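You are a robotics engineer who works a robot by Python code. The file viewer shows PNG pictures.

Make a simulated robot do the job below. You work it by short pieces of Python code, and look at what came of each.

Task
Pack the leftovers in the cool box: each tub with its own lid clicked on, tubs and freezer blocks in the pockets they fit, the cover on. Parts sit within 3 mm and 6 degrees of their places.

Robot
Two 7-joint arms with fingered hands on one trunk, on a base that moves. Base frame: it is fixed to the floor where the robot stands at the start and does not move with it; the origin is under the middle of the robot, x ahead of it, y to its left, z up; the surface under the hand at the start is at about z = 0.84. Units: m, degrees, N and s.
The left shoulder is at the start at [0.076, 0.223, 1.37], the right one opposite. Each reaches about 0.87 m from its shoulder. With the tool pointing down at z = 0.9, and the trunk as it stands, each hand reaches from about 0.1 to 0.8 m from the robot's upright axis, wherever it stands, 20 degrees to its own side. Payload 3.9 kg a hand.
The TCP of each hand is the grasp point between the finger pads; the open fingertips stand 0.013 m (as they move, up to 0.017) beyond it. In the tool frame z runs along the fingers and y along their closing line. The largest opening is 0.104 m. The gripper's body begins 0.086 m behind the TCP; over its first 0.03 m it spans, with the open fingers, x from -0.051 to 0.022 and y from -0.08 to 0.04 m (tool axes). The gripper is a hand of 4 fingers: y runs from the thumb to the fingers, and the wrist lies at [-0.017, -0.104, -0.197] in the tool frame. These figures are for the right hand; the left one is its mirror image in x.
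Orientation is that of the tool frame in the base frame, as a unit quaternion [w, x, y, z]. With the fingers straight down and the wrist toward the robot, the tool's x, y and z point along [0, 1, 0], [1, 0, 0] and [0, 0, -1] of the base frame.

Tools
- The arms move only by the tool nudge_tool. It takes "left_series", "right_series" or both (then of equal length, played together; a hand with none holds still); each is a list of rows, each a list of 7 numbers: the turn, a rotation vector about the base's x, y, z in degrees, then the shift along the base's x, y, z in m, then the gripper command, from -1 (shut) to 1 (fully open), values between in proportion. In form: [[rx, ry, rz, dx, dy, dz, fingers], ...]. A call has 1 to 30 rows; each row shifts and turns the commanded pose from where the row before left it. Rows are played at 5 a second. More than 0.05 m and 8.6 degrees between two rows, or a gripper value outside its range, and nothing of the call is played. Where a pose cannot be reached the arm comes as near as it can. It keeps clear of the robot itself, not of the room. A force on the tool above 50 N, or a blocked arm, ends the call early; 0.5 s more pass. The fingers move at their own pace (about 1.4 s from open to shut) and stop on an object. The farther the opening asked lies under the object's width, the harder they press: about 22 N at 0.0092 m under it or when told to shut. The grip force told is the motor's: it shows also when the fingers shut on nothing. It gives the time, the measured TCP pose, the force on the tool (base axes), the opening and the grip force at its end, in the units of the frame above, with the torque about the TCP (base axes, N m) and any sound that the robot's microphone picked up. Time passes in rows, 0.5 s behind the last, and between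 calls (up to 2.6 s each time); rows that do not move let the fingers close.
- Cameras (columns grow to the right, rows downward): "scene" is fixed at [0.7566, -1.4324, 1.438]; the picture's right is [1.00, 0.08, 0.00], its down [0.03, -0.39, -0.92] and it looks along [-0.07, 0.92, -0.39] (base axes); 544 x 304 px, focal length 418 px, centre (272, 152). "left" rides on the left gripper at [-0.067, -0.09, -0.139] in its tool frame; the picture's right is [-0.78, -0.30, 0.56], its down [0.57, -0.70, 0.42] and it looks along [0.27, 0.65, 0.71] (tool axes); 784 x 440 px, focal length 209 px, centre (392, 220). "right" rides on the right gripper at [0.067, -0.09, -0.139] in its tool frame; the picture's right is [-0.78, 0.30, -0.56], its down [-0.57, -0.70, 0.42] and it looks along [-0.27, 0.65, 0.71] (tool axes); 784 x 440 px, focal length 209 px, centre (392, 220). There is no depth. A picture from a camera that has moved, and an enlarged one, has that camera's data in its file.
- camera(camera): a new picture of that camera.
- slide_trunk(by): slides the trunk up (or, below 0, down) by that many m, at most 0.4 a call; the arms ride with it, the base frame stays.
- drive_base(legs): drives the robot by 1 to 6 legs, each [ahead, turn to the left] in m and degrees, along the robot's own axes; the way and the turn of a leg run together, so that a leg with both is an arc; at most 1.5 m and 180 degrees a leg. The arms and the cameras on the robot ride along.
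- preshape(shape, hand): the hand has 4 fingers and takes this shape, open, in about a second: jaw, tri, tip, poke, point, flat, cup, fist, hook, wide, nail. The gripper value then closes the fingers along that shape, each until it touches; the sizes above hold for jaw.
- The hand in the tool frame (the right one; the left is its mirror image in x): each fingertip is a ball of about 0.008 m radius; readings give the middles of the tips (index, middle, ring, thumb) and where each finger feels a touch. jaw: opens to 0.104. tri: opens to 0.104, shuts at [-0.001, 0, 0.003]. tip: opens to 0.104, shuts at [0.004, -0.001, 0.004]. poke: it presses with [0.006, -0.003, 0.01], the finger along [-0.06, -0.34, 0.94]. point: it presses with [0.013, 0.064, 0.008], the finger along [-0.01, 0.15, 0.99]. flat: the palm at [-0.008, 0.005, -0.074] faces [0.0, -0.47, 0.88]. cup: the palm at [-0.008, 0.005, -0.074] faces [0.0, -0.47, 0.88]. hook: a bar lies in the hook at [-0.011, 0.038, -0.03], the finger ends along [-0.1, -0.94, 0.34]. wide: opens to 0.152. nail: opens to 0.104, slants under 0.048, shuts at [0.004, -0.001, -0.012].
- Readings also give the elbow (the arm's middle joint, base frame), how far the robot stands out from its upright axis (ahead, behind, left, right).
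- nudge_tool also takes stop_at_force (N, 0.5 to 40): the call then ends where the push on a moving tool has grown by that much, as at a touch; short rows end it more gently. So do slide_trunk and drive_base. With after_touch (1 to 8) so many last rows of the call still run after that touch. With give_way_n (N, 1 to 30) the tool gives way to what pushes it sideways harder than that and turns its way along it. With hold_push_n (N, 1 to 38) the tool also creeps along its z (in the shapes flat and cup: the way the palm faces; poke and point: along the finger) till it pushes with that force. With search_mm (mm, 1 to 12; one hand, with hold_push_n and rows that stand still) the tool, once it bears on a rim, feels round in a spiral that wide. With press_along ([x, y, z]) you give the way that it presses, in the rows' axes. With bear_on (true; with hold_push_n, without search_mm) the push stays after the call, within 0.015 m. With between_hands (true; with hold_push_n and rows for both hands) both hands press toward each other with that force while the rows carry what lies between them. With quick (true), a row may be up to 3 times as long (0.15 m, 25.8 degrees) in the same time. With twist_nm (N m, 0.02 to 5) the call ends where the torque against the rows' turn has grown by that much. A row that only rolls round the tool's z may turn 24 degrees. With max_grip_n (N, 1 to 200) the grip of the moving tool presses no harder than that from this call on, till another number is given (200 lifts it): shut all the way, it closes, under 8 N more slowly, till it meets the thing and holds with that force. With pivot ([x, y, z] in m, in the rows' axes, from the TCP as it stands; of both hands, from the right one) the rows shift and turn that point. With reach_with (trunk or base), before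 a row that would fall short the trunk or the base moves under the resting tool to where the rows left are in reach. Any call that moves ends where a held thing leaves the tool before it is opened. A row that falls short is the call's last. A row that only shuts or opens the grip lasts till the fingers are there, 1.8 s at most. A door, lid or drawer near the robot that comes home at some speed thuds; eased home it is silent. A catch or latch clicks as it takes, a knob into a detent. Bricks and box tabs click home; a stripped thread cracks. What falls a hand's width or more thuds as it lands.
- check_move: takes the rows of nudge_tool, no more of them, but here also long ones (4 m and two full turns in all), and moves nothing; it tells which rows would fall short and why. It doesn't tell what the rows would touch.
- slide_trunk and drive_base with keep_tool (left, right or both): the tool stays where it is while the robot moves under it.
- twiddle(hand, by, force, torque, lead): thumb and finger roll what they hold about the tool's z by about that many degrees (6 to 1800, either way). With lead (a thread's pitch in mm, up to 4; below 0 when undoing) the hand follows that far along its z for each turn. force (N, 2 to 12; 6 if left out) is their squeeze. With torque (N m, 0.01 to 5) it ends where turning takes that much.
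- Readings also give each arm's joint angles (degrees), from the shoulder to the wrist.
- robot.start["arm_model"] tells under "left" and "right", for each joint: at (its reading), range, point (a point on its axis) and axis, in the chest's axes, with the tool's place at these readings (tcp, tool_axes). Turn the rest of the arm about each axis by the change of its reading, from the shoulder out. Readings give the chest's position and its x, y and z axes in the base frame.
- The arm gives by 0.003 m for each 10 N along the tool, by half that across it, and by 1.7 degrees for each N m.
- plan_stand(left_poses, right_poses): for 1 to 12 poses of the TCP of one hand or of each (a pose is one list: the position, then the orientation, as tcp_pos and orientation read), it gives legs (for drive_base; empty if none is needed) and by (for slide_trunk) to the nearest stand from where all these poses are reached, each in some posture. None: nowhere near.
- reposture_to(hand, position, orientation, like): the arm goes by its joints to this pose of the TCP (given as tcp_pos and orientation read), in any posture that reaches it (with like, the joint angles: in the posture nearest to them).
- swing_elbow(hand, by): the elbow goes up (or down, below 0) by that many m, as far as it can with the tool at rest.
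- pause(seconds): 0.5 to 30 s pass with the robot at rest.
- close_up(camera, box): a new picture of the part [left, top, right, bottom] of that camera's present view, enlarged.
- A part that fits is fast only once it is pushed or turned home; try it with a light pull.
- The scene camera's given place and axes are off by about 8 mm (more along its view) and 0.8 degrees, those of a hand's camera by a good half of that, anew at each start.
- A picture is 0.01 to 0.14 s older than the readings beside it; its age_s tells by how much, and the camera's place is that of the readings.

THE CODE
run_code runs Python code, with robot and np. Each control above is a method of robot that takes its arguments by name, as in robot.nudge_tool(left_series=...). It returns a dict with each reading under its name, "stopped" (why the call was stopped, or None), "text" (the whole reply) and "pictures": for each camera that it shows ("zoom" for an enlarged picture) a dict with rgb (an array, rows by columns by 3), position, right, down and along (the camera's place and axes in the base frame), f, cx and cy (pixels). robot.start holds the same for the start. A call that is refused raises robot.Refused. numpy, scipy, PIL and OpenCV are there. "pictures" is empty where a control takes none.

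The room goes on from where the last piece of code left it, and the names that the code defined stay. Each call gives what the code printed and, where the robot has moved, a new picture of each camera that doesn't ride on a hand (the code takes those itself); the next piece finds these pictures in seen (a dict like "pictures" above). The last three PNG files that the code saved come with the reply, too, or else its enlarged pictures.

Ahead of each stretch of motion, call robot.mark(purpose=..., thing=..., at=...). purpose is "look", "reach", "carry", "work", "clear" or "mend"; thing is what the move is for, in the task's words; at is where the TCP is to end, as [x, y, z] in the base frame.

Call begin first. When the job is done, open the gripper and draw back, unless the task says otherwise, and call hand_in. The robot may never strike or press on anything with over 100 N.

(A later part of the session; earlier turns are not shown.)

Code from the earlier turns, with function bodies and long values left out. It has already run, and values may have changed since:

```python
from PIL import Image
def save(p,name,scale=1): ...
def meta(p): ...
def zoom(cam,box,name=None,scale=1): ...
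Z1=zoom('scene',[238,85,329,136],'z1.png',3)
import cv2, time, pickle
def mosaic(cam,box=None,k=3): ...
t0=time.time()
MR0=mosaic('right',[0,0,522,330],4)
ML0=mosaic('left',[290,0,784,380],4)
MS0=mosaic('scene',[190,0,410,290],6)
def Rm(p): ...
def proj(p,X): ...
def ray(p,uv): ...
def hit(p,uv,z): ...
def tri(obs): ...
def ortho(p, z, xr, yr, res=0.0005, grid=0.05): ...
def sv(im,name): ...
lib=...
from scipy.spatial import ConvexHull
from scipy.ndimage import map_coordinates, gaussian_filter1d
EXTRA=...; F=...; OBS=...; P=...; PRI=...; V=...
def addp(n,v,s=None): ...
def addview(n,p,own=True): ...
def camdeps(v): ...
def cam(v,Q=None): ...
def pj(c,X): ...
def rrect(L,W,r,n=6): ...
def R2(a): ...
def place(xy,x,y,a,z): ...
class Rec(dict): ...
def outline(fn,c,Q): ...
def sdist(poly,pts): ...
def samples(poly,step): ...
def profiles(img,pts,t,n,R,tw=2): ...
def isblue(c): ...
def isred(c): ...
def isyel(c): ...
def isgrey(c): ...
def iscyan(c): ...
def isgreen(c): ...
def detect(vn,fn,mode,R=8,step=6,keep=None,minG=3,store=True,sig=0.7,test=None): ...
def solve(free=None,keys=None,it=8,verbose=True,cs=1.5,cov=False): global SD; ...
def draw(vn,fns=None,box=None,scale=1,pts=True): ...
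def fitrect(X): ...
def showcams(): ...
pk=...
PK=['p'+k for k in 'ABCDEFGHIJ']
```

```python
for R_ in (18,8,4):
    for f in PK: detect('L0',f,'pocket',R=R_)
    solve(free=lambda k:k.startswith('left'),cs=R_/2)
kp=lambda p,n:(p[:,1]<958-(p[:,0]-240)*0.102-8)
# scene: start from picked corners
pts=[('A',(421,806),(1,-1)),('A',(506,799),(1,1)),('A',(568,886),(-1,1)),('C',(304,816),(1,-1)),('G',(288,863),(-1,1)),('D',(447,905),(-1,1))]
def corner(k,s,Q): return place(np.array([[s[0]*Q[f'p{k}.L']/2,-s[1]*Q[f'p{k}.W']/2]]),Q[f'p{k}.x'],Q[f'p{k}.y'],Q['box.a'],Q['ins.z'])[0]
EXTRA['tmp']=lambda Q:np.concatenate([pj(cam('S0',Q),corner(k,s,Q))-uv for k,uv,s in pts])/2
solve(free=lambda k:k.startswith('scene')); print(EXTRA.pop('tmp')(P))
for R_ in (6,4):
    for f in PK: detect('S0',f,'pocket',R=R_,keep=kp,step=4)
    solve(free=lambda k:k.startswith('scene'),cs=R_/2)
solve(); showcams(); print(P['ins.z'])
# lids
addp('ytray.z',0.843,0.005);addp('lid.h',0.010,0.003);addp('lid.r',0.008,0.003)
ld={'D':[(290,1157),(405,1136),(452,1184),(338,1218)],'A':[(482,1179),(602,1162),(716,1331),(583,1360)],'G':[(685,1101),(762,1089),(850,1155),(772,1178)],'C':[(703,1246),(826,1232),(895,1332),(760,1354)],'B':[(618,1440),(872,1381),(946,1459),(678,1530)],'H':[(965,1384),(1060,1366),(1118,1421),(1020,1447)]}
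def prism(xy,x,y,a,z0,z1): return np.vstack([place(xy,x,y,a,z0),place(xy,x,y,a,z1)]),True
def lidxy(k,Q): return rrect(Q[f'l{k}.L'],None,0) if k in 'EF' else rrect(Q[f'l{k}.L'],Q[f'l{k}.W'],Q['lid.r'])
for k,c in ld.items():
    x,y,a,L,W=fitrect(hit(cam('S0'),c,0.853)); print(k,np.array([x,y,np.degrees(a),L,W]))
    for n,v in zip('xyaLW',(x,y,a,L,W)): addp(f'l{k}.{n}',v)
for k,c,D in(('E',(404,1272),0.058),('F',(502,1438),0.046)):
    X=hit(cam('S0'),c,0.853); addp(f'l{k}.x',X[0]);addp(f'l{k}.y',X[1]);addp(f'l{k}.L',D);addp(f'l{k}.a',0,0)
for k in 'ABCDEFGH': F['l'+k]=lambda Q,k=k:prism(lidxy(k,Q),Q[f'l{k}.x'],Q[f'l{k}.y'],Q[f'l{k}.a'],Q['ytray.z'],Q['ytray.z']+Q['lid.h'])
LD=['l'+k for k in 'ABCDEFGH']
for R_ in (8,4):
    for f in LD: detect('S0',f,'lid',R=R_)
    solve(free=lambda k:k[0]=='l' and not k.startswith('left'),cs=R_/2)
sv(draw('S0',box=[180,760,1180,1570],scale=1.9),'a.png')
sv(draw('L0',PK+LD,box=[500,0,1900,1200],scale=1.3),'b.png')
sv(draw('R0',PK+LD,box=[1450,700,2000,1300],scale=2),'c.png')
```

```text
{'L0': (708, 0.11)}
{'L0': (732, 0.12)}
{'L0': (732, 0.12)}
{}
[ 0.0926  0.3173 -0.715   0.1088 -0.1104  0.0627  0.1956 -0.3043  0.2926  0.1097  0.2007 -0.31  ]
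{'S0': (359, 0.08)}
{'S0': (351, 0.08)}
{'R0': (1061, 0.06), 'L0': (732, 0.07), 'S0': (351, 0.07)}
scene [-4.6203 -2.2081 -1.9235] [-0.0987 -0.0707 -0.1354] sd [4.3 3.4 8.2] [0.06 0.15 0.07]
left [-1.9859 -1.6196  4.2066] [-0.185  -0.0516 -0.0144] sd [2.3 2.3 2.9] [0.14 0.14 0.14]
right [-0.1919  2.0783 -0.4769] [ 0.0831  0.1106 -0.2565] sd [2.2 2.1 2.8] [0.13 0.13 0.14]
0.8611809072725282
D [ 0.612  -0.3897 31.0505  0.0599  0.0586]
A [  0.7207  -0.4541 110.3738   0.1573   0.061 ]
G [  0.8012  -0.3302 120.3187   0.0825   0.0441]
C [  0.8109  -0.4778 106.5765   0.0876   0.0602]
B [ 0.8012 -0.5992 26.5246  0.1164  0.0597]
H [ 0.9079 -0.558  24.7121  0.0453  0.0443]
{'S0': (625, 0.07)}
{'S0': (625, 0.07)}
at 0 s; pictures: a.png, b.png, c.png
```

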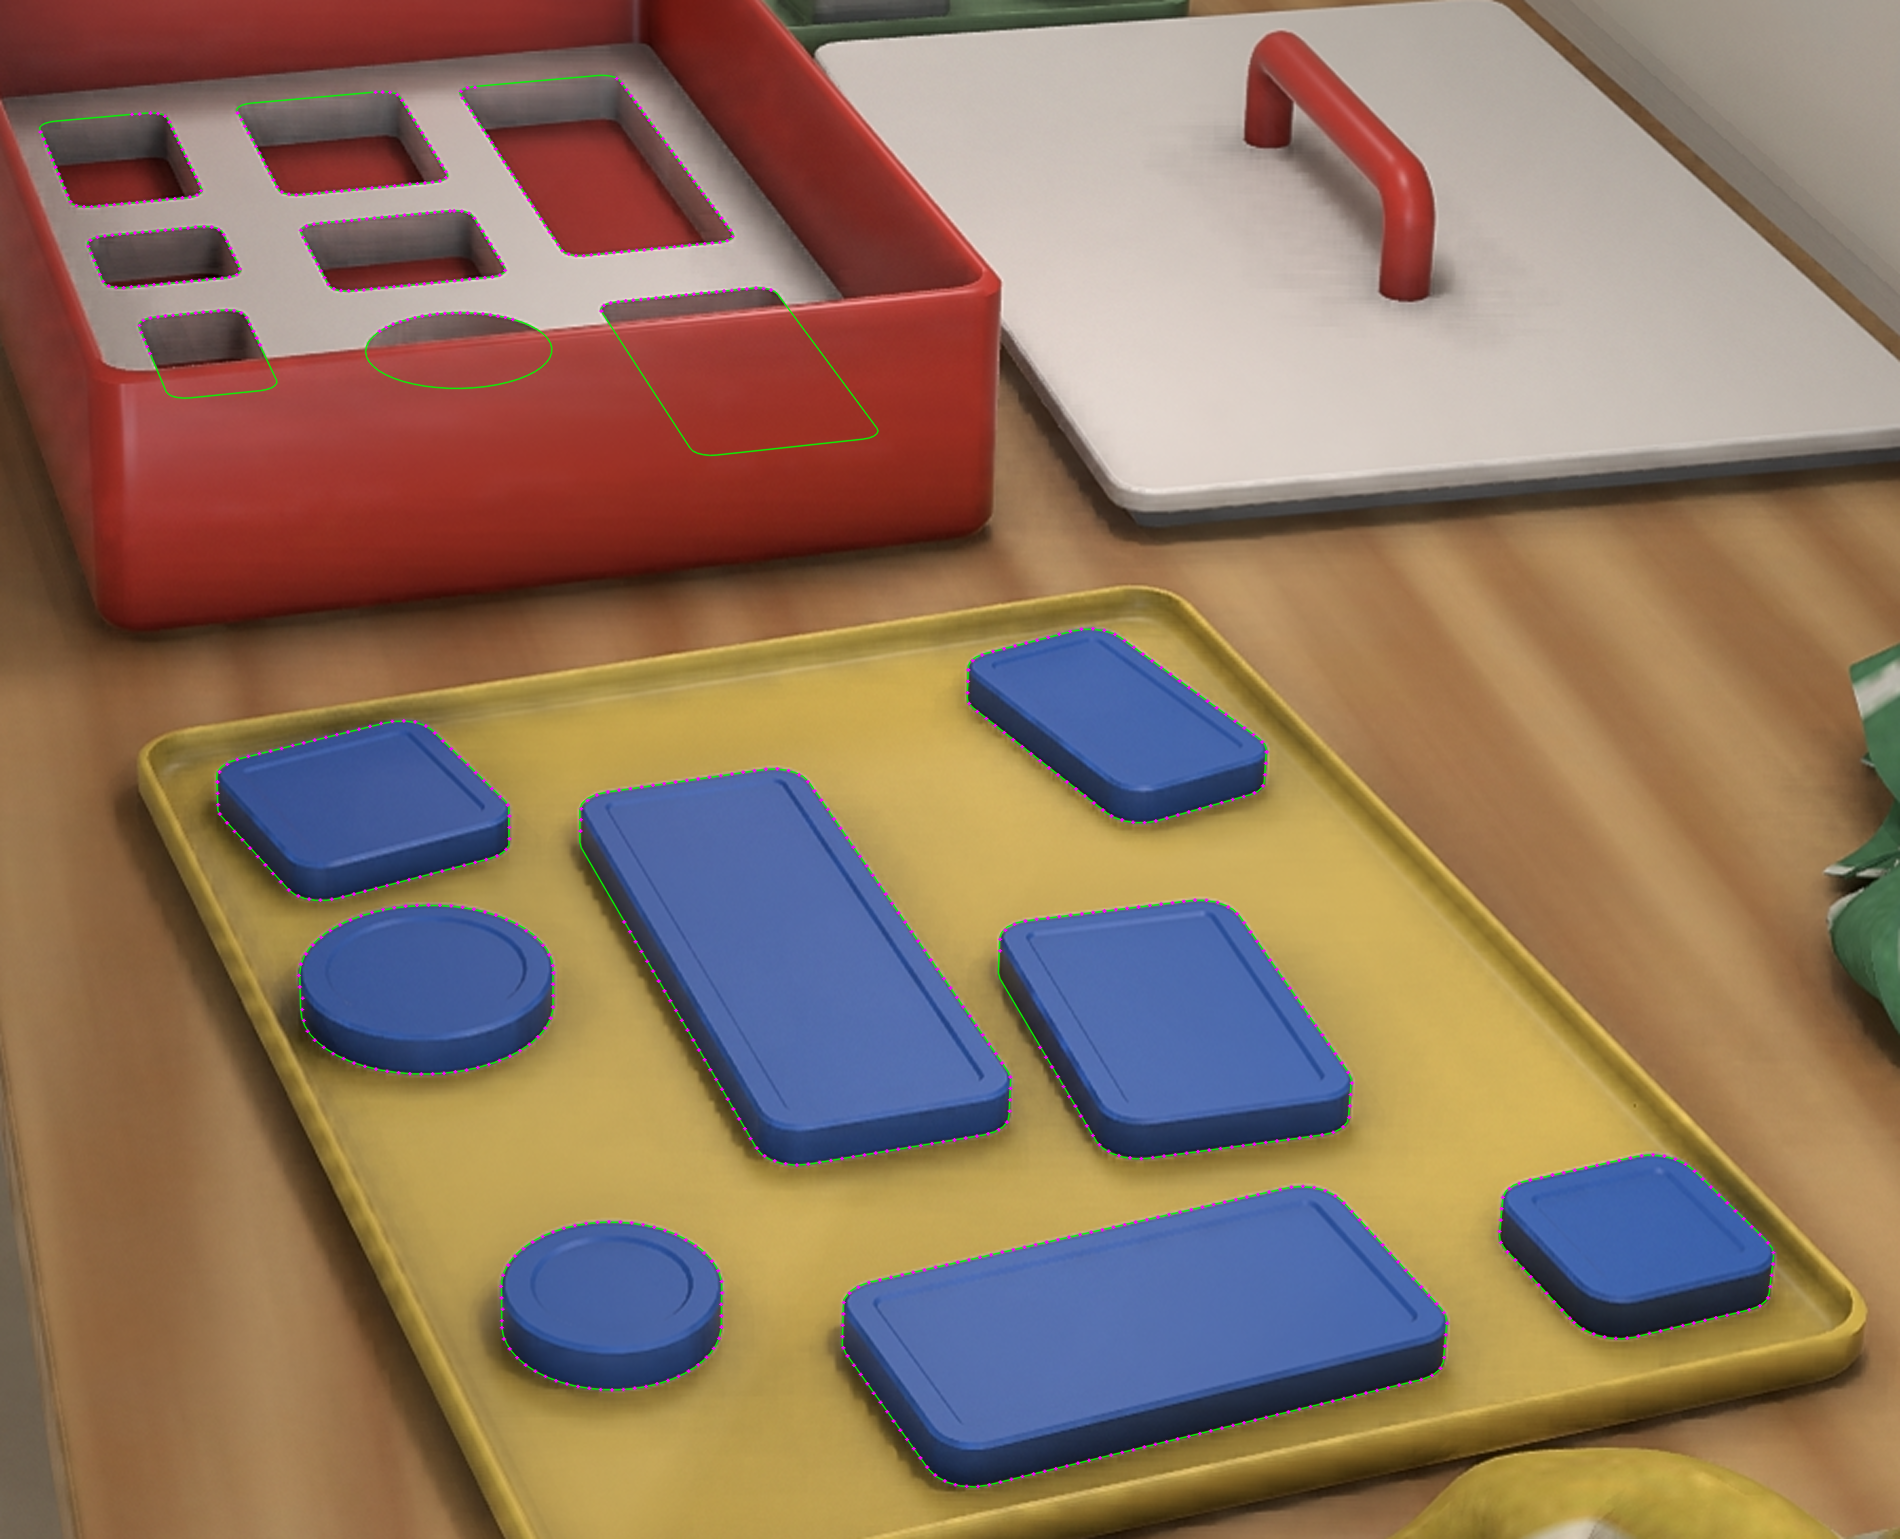

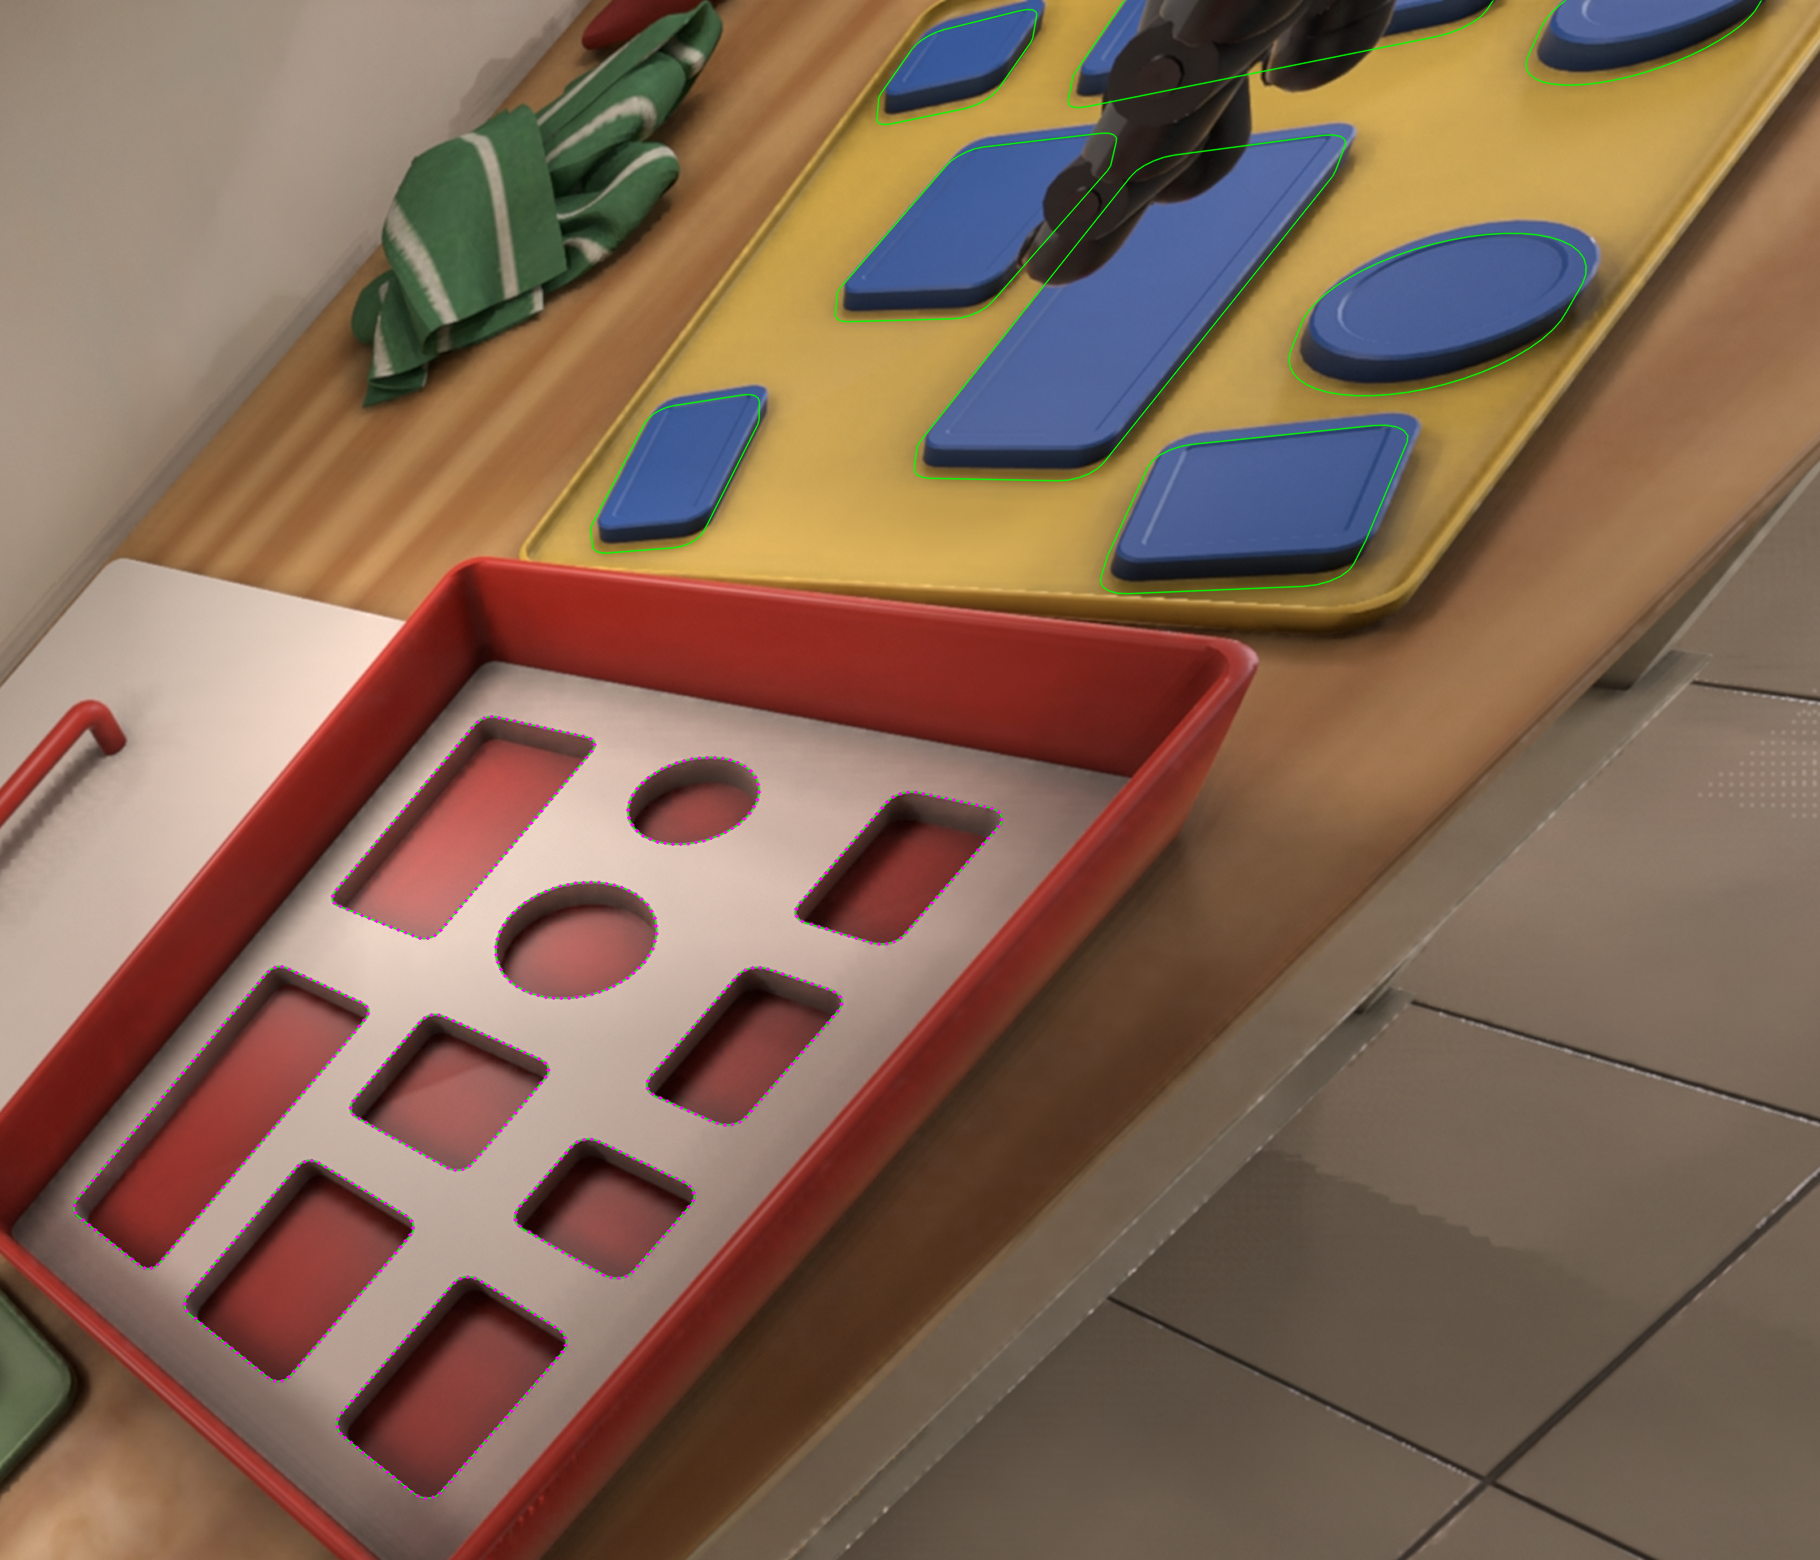

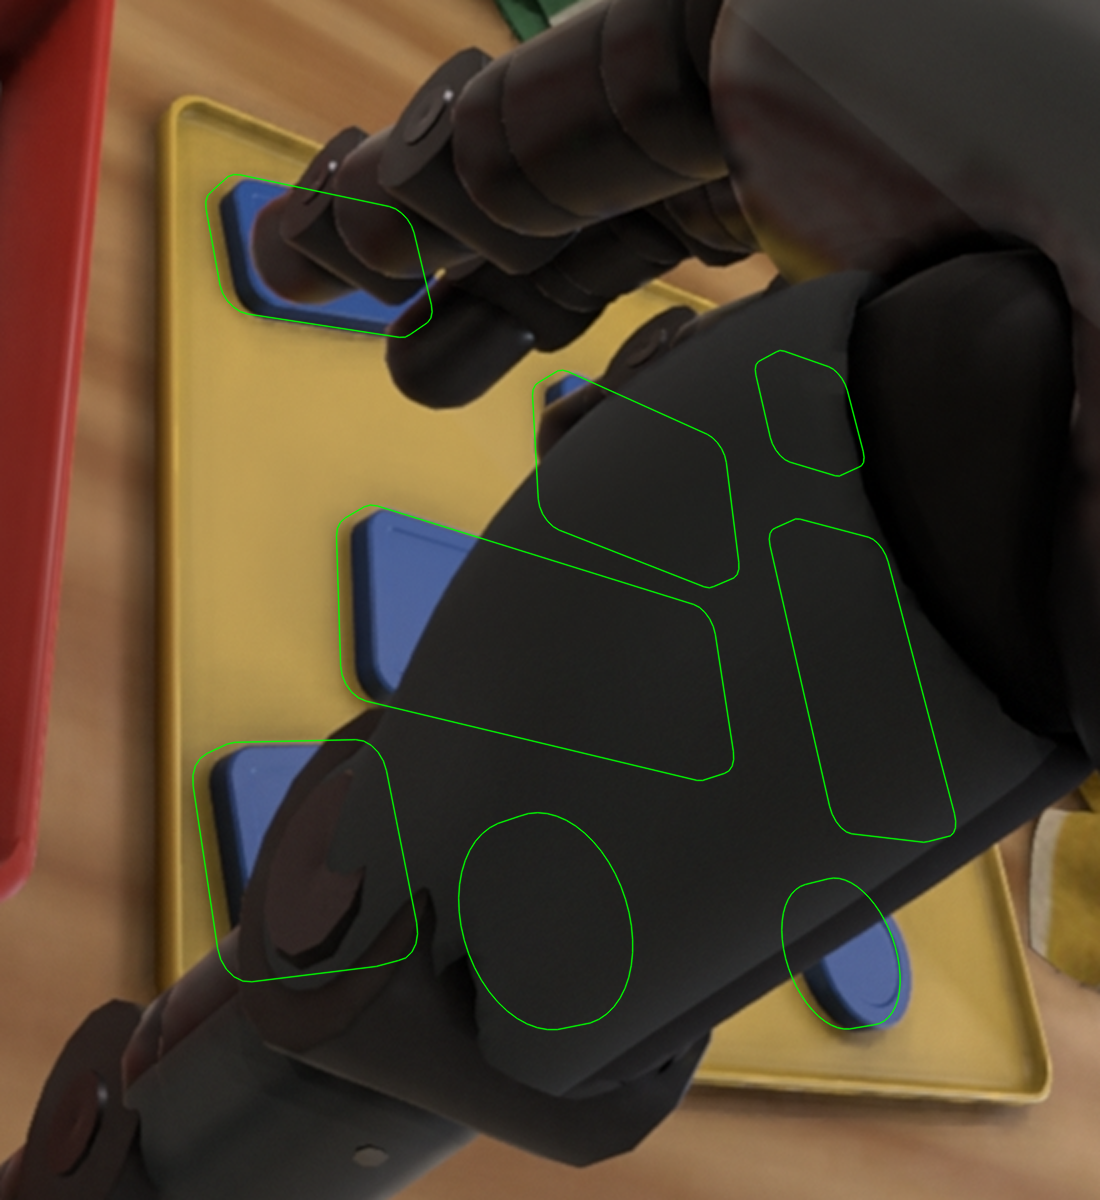

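```python
for R_ in (14,5):
    for f in LD:
        detect('L0',f,'lid',R=R_);detect('R0',f,'lid',R=R_,step=4)
    solve(cs=R_/2.5)
solve();showcams()
print({k:round(P[k],4) for k in('ins.z','ytray.z','lid.h','lid.r','pk.r')},np.degrees(P['box.a']))
def show(pre,ks,fields='xyaLW'):
    for k in ks:
        print(pre+k,' '.join('%s=%.1f'%(n,(np.degrees(P[f'{pre}{k}.{n}']) if n=='a' else P[f'{pre}{k}.{n}']*1000)) for n in fields if f'{pre}{k}.{n}' in P))
show('p','ABCDEFGHIJ');show('l','ABCDEFGH')
Z1['cam']='scene';Z1u=dict(Z1,rgb=cv2.resize(np.asarray(Z1['rgb']).astype(np.uint8),None,fx=2,fy=2,interpolation=cv2.INTER_CUBIC),f=Z1['f']*2,cx=Z1['cx']*2,cy=Z1['cy']*2)
addview('S0t',Z1u)
tb={'H':[(224,234),(364,217),(412,252),(268,270)],'B':[(262,289),(692,296),(682,352),(242,348)],'G':[(212,397),(422,384),(483,482),(262,493)],'C':[(476,524),(795,516),(815,566),(487,575)],'A':[(790,307),(975,284),(1244,442),(1048,469)],'D':[(893,531),(1105,511),(1182,574),(966,597)]}
for k,c in tb.items():
    for z in(0.885,0.895,0.905):
        x,y,a,L,W=fitrect(hit(cam('S0t'),np.array(c)*2/3,z)); print(k,z,np.array([x,y,np.degrees(a),L,W]))
```

```text
{'R0': (1187, 0.07), 'L0': (1194, 0.08), 'S0': (976, 0.09)}
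{'R0': (1183, 0.07), 'L0': (1207, 0.08), 'S0': (976, 0.1)}
{'R0': (1183, 0.07), 'L0': (1207, 0.08), 'S0': (976, 0.09)}
scene [-4.7022 -1.7035 -2.4631] [-0.1078 -0.0722 -0.127 ] sd [4.1 2.7 7.7] [0.03 0.15 0.07]
left [-2.2268 -1.637   4.5079] [-0.2535 -0.0001 -0.0018] sd [2.3 2.2 2.8] [0.11 0.1  0.12]
right [-0.3336  2.3944 -0.0176] [ 0.0678  0.056  -0.2614] sd [2.1 2.1 2.6] [0.11 0.1  0.13]
{'ins.z': np.float64(0.8603), 'ytray.z': np.float64(0.8443), 'lid.h': np.float64(0.0093), 'lid.r': np.float64(0.0092), 'pk.r': np.float64(0.0061)} 108.99735634027297
pA x=636.9 y=17.6 L=153.8 W=56.0
pB x=692.7 y=-144.5 L=113.5 W=55.9
pC x=552.3 y=27.9 L=85.4 W=56.1
pD x=583.5 y=-62.6 L=56.1 W=56.0
pE x=609.4 y=-138.0 L=55.7
pF x=633.0 y=-206.7 L=42.6
pG x=481.8 y=6.8 L=78.4 W=43.1
pH x=509.6 y=-74.2 L=43.0 W=43.0
pI x=534.6 y=-146.7 L=61.1 W=33.0
pJ x=561.5 y=-224.9 L=61.2 W=32.9
lA x=720.7 y=-457.4 a=111.0 L=157.4 W=59.7
lB x=801.8 y=-601.2 a=25.4 L=117.0 W=59.6
lC x=811.1 y=-481.1 a=107.7 L=88.8 W=59.5
lD x=612.2 y=-396.0 a=32.2 L=59.8 W=59.5
lE x=637.8 y=-479.2 a=0.0 L=59.3
lF x=690.6 y=-601.0 a=0.0 L=46.3
lG x=801.3 y=-335.4 a=122.6 L=81.6 W=46.3
lH x=907.9 y=-561.6 a=24.8 L=46.3 W=46.4
H 0.885 [ 0.5203  0.4945 29.1131  0.0412  0.0368]
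H 0.895 [ 0.5245  0.4598 29.1131  0.0404  0.0362]
H 0.905 [ 0.5287  0.4251 29.1131  0.0397  0.0355]
B 0.885 [0.5681 0.4256 2.3108 0.1129 0.0521]
B 0.895 [0.5714 0.3921 2.3108 0.1109 0.0511]
B 0.905 [0.5747 0.3586 2.3108 0.1089 0.0502]
G 0.885 [  0.5471   0.3227 106.1474   0.081    0.0538]
G 0.895 [  0.5508   0.291  106.1474   0.0796   0.0528]
G 0.905 [  0.5545   0.2594 106.1474   0.0781   0.0519]
C 0.885 [0.627  0.2451 9.5895 0.0768 0.0381]
C 0.895 [0.6292 0.2149 9.5895 0.0755 0.0374]
C 0.905 [0.6315 0.1847 9.5895 0.0741 0.0368]
A 0.885 [  0.7093   0.3915 118.0657   0.1504   0.054 ]
A 0.895 [  0.71     0.3587 118.0657   0.1477   0.053 ]
A 0.905 [  0.7108   0.3258 118.0657   0.145    0.052 ]
D 0.885 [ 0.7198  0.2471 22.1615  0.0539  0.0505]
D 0.895 [ 0.7204  0.2168 22.1615  0.0529  0.0496]
D 0.905 [ 0.721   0.1866 22.1615  0.0519  0.0487]
at 0 s; pictures: none, as the robot has not moved
```

```python
tb['C'],tb['G']=tb['G'],tb['C']
addp('gtray.z',0.8443,0.005);addp('tub.r',0.0053,0.001);addp('tub.clr',0.0042,0.002);addp('tub.t',0.0016,0.0005)
EXTRA['trays']=lambda Q:np.array([(Q['gtray.z']-Q['ytray.z'])/0.0003])
def tubxy(k,Q,grow=0):
    d=grow*2-Q['tub.clr']
    return rrect(Q[f'p{k}.L']+d,None,0) if k in 'EF' else rrect(Q[f'p{k}.L']+d,Q[f'p{k}.W']+d,Q['tub.r']+grow)
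z0={'H':0.885,'B':0.893,'C':0.888,'G':0.892,'A':0.892,'D':0.892}
for k,c in tb.items():
    x,y,a,L,W=fitrect(hit(cam('S0t'),np.array(c)*2/3,z0[k]))
    for n,v in zip('xya',(x,y,a)): addp(f't{k}.{n}',v)
    addp(f't{k}.h',z0[k]-0.8443,0.008)
for k,c in(('E',(680,431)),('F',(1343,514))):
    X=hit(cam('S0t'),np.array(c)*2/3,0.893); addp(f't{k}.x',X[0]);addp(f't{k}.y',X[1]);addp(f't{k}.a',0,0);addp(f't{k}.h',0.893-0.8443,0.008)
for k in 'ABCDEFGH':
    F['t'+k]=lambda Q,k=k:(place(tubxy(k,Q),Q[f't{k}.x'],Q[f't{k}.y'],Q[f't{k}.a'],Q['gtray.z']+Q[f't{k}.h']),False)
    F['s'+k]=lambda Q,k=k:prism(tubxy(k,Q,Q['tub.t']/2),Q[f't{k}.x'],Q[f't{k}.y'],Q[f't{k}.a'],Q['gtray.z'],Q['gtray.z']+Q[f't{k}.h'])
TB=['t'+k for k in 'ABCDEFGH']
for R_ in(6,3):
    for f in TB: detect('S0t',f,'ridge',R=R_,step=4,sig=1.0)
    solve(free=lambda k:k[0]=='t' and k[1]!='u',cs=R_/2)
show('t','ABCDEFGH','xyah')
sv(draw('S0t',TB,scale=1.7),'a.png')
sv(draw('R0',TB,box=[0,0,900,400],scale=2),'b.png')
sv(draw('L0',TB,box=[50,820,600,1500],scale=2),'c.png')
```

```text
{'S0t': (772, 0.26)}
{'S0t': (779, 0.26)}
tA x=710.2 y=356.8 a=118.3 h=51.0
tB x=571.9 y=385.0 a=1.0 h=52.5
tC x=551.5 y=284.5 a=106.2 h=52.3
tD x=720.7 y=205.5 a=21.6 h=54.1
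tE x=632.5 y=288.6 a=0.0 h=55.3
tF x=791.1 y=229.0 a=0.0 h=57.5
tG x=629.6 y=211.7 a=9.7 h=51.4
tH x=525.1 y=455.3 a=27.1 h=51.9
at 0 s; pictures: a.png, b.png, c.png
```

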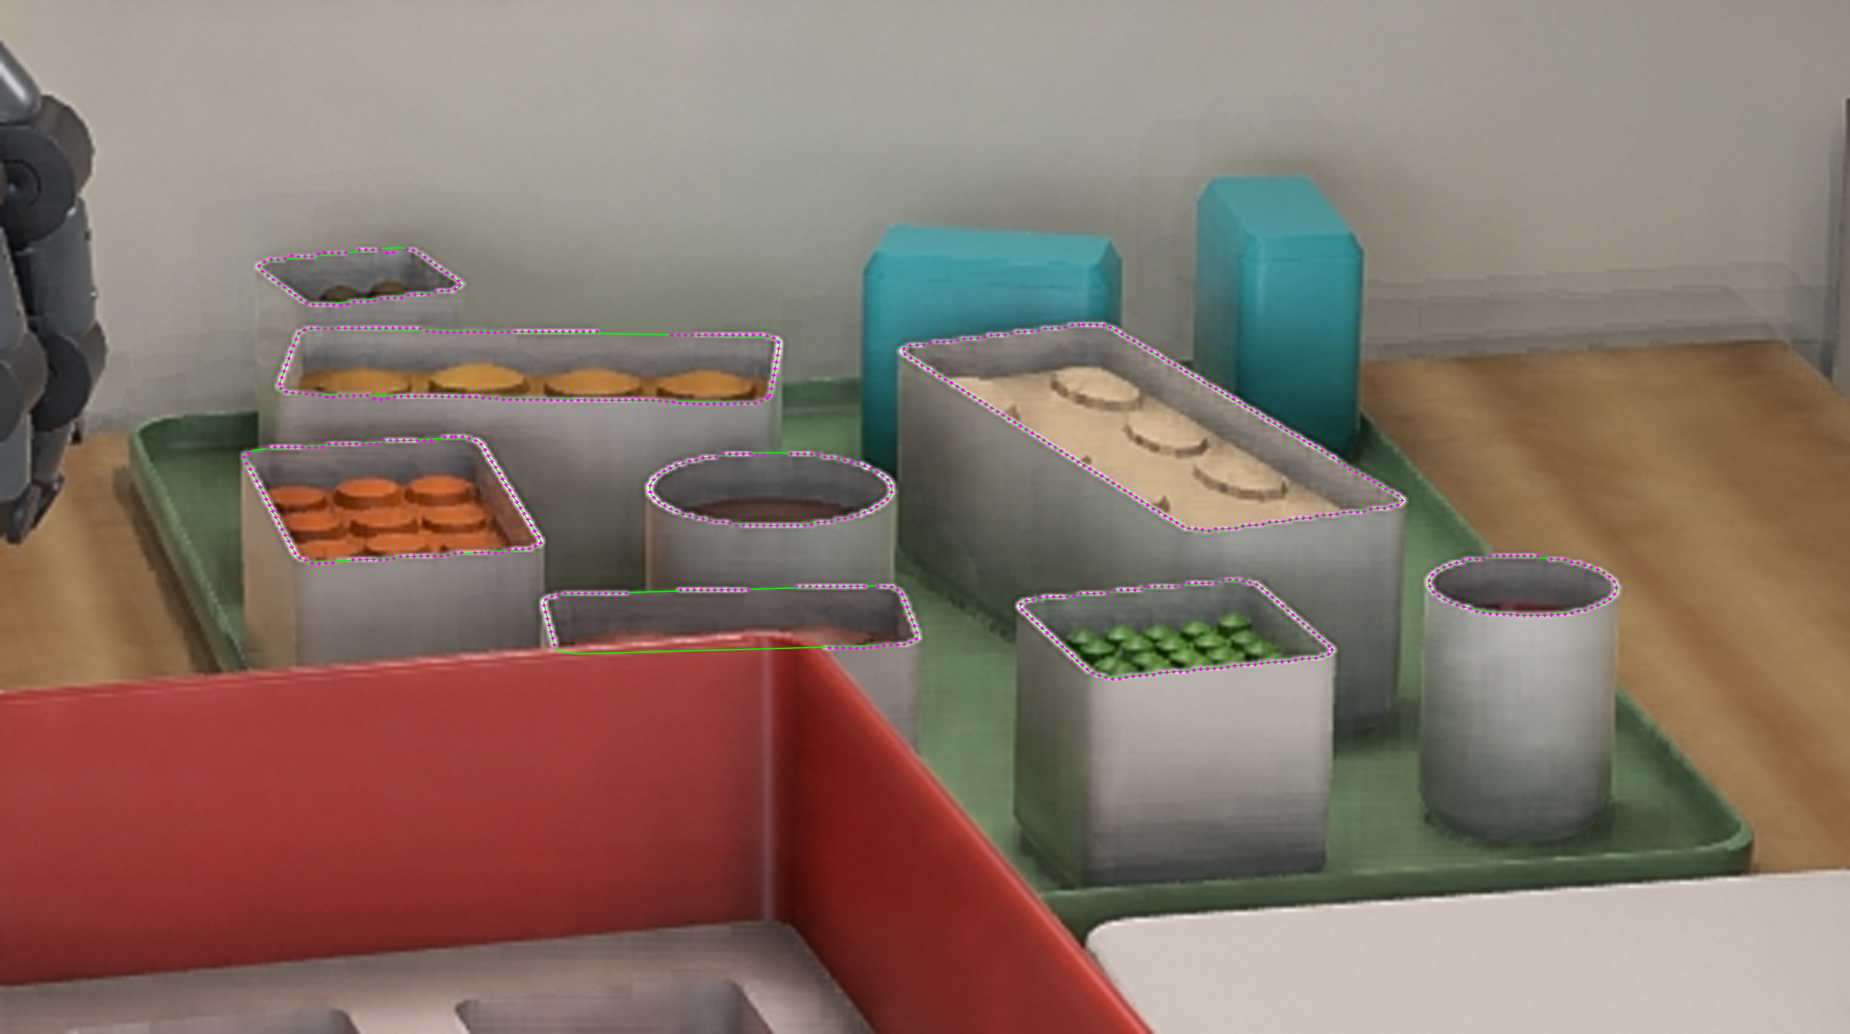

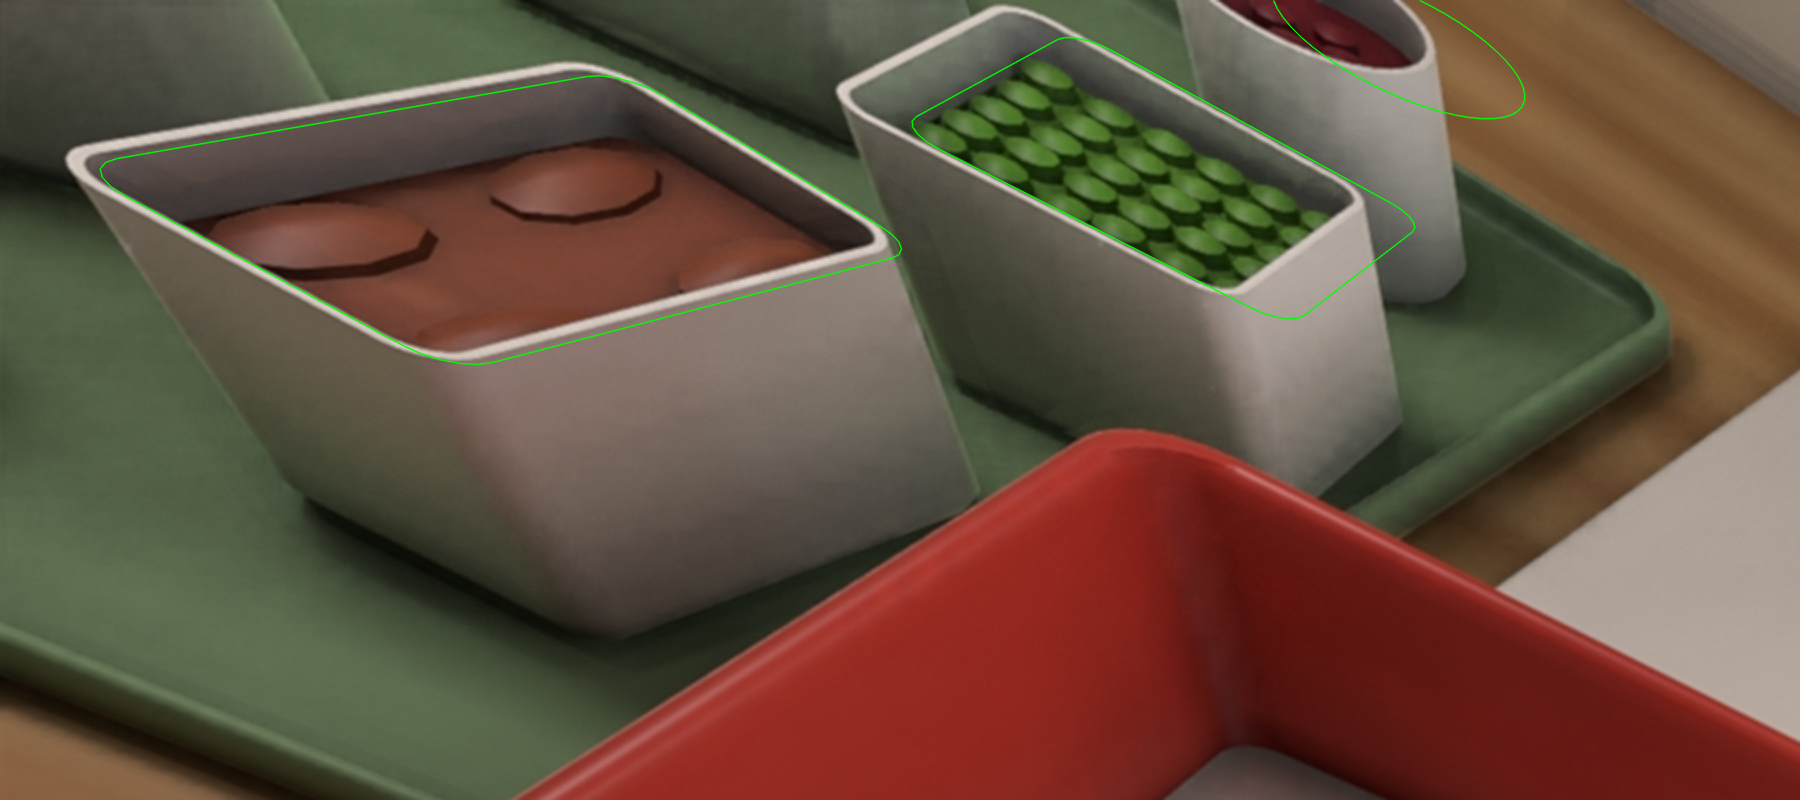

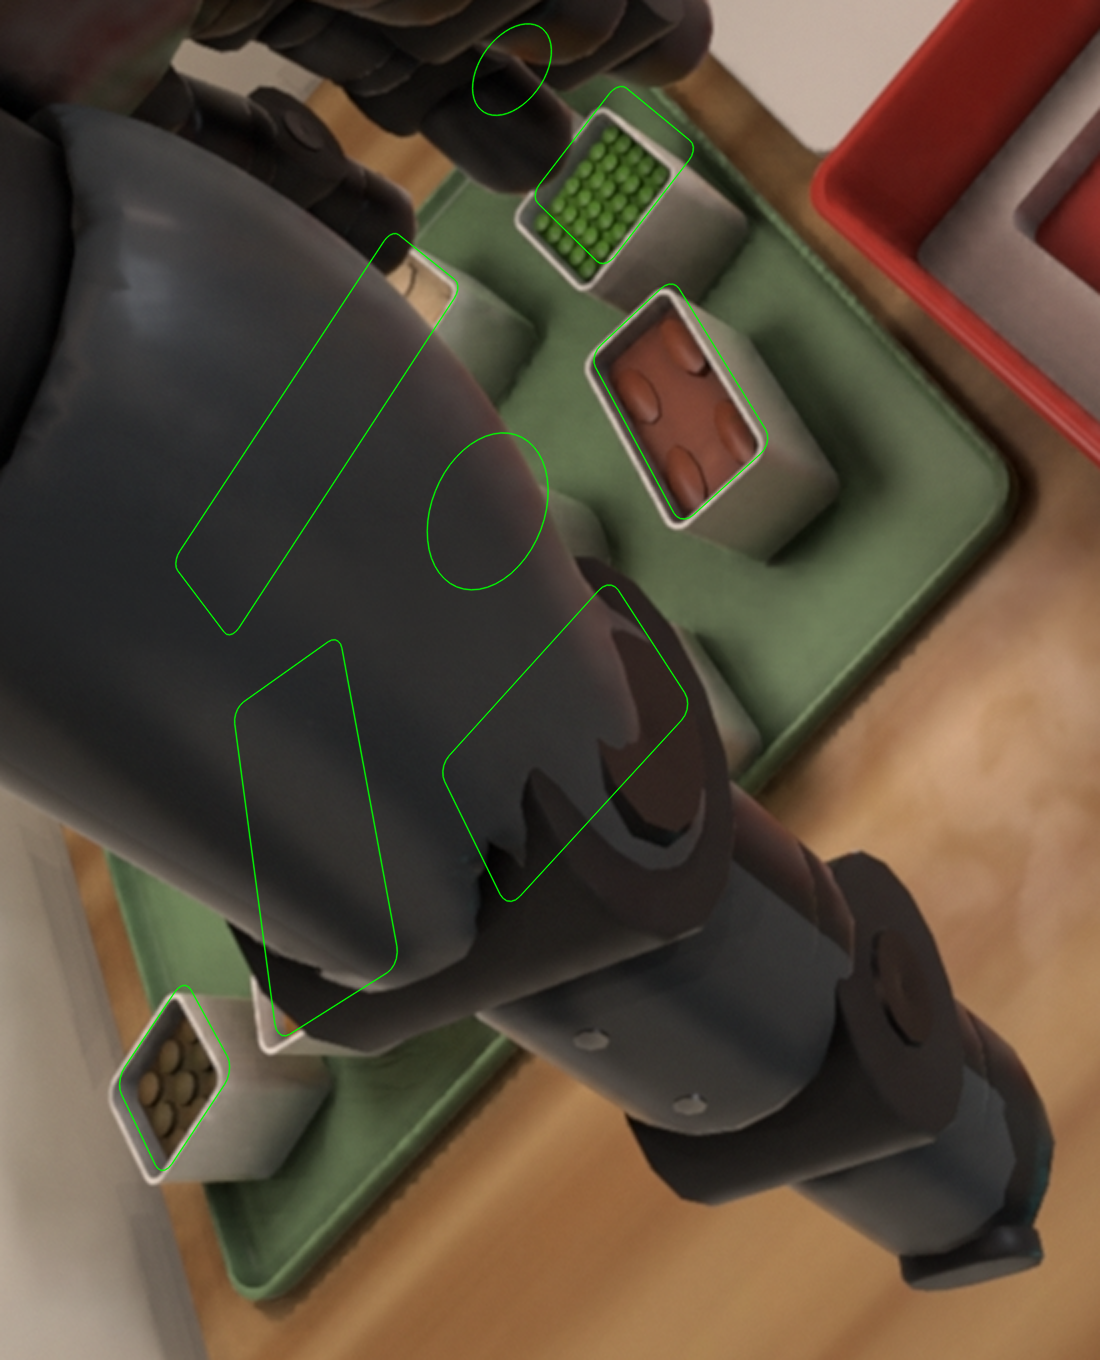

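```python
addp('tub.h',0.0505,0.003)
EXTRA['tubh']=lambda Q:np.array([(Q[f't{k}.h']-Q['tub.h'])/0.0003 for k in 'ABCDEFGH'])
for k in 'ABCDEFGH': PRI.pop(f't{k}.h',None)
PRI['tub.h']=(0.0505,0.0001)
solve(free=lambda k:k[0]=='t' and k[1]!='u' ,it=20)
PRI['tub.h']=(0.0505,0.003)
for R_ in(10,4):
    for f in('tG','tD','tF'): detect('R0',f,'ridge',R=R_,step=5)
    for f in('tG','tD','tH'): detect('L0',f,'ridge',R=R_,step=4)
    solve(cs=R_/2.5)
show('t','ABCDEFGH','xyah');print({k:round(P[k],4) for k in('tub.h','tub.clr','tub.r','gtray.z','ins.z')})
# box rim, cover
for nm,obs in {'box FL':[('S0',(521,697)),('R0',(566,213)),('L0',(457,914))],'box FR':[('S0',(706,907)),('R0',(1507,675)),('L0',(860,428))],'box NR':[('S0',(232,960)),('R0',(1464,1145)),('L0',(1462,497))],'box NL':[('S0',(141,728)),('L0',(822,1240))],
 'cov FL':[('S0',(970,758)),('R0',(992,121))],'cov FR':[('S0',(1212,982)),('R0',(1521,476)),('L0',(590,428))],'cov NL':[('S0',(605,783)),('L0',(458,900))],
 'h1':[('S0',(847,833)),('R0',(1127,347)),('L0',(474,700))],'h2':[('S0',(919,912)),('R0',(1342,478)),('L0',(587,573))],'h1t':[('S0',(850,789)),('R0',(1138,302)),('L0',(458,672))],'h2t':[('S0',(921,862)),('R0',(1353,430)),('L0',(572,549))],
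 }.items(): print(nm,*tri([(cam(v),np.array(u)) for v,u in obs]))
c=cam('S0')
print('cov NR',hit(c,(775,1024),0.852))
print('counter front',hit(c,[(75,653),(248,1738)],0.841),'back',hit(c,[(826,612),(1319,1060)],0.841))
print('ytray',hit(c,[(250,1150),(792,1068),(1168,1455),(480,1603)],0.853))
print('gtray',hit(c,[(324,634),(688,622),(808,762)],0.853),hit(cam('L0'),[(560,1065),(172,1475)],0.853))
sv(draw('R0',TB,box=[0,0,900,400],scale=2),'b.png')
sv(draw('L0',TB,box=[50,820,600,1500],scale=2),'c.png')
```

```text
{'S0t': (779, 0.35)}
{'R0': (1481, 0.08), 'L0': (1389, 0.08), 'S0': (976, 0.1), 'S0t': (779, 0.24)}
{'R0': (1491, 0.07), 'L0': (1388, 0.08), 'S0': (976, 0.1), 'S0t': (779, 0.24)}
tA x=710.3 y=359.7 a=118.3 h=50.0
tB x=571.3 y=392.8 a=1.0 h=50.1
tC x=550.9 y=291.2 a=106.2 h=50.0
tD x=720.6 y=217.6 a=21.4 h=50.0
tE x=631.5 y=305.1 a=0.0 h=50.1
tF x=791.8 y=251.4 a=0.0 h=50.1
tG x=629.5 y=215.3 a=10.0 h=50.1
tH x=524.5 y=461.7 a=27.4 h=50.0
{'tub.h': np.float64(0.05), 'tub.clr': np.float64(0.0039), 'tub.r': np.float64(0.0055), 'gtray.z': np.float64(0.8443), 'ins.z': np.float64(0.8603)}
box FL [0.6469 0.1344 0.9192] [array([-0.5, -0.2]), array([4. , 0.9]), array([-0.3,  1.1])]
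box FR [ 0.7682 -0.2121  0.9199] [array([-1.7,  1.2]), array([0.1, 0.6]), array([-2.2, -1.1])]
box NR [ 0.532  -0.2944  0.9185] [array([ 3.4, -0.7]), array([-1.7,  1. ]), array([ 5.9, -0.5])]
box NL [0.4108 0.0534 0.9187] [array([ 0.4, -0.1]), array([0.6, 0.6])]
cov FL [0.9523 0.2189 0.8543] [array([-0.7,  1.5]), array([ 0.2, -2.2])]
cov FR [ 1.0514 -0.1431  0.8556] [array([-0.2,  0.4]), array([-0.2, -0.3]), array([ 0. , -0.3])]
cov NL [0.7043 0.1485 0.8564] [array([ 1.6, -1.5]), array([1.7, 1.3])]
h1 [0.861  0.0661 0.8569] [array([ 0.6, -0.5]), array([-0.2, -0.8]), array([0.9, 0.5])]
h2 [ 0.8965 -0.0607  0.857 ] [array([0.2, 0.5]), array([-1. , -1.5]), array([ 1. , -0.5])]
h1t [0.8603 0.0627 0.8882] [array([-0.3, -0.7]), array([ 4. , -0.5]), array([0.3, 2.8])]
h2t [ 0.895  -0.0574  0.8882] [array([-1.1, -0.6]), array([0.8, 4.9]), array([-3.4, -0.8])]
cov NR [ 0.8085 -0.2089  0.852 ]
counter front [[ 0.2695  0.4499  0.841 ]
 [ 0.6158 -0.7655  0.841 ]] back [[ 0.8715  0.6159  0.841 ]
 [ 1.0979 -0.2063  0.841 ]]
ytray [[ 0.5504 -0.3733  0.853 ]
 [ 0.816  -0.2629  0.853 ]
 [ 0.9539 -0.5908  0.853 ]
 [ 0.6904 -0.7028  0.853 ]]
gtray [[0.4659 0.4788 0.853 ]
 [0.756  0.5367 0.853 ]
 [0.8411 0.2079 0.853 ]] [[0.5623 0.1362 0.853 ]
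 [0.4667 0.4801 0.853 ]]
at 0 s; pictures: b.png, c.png
```

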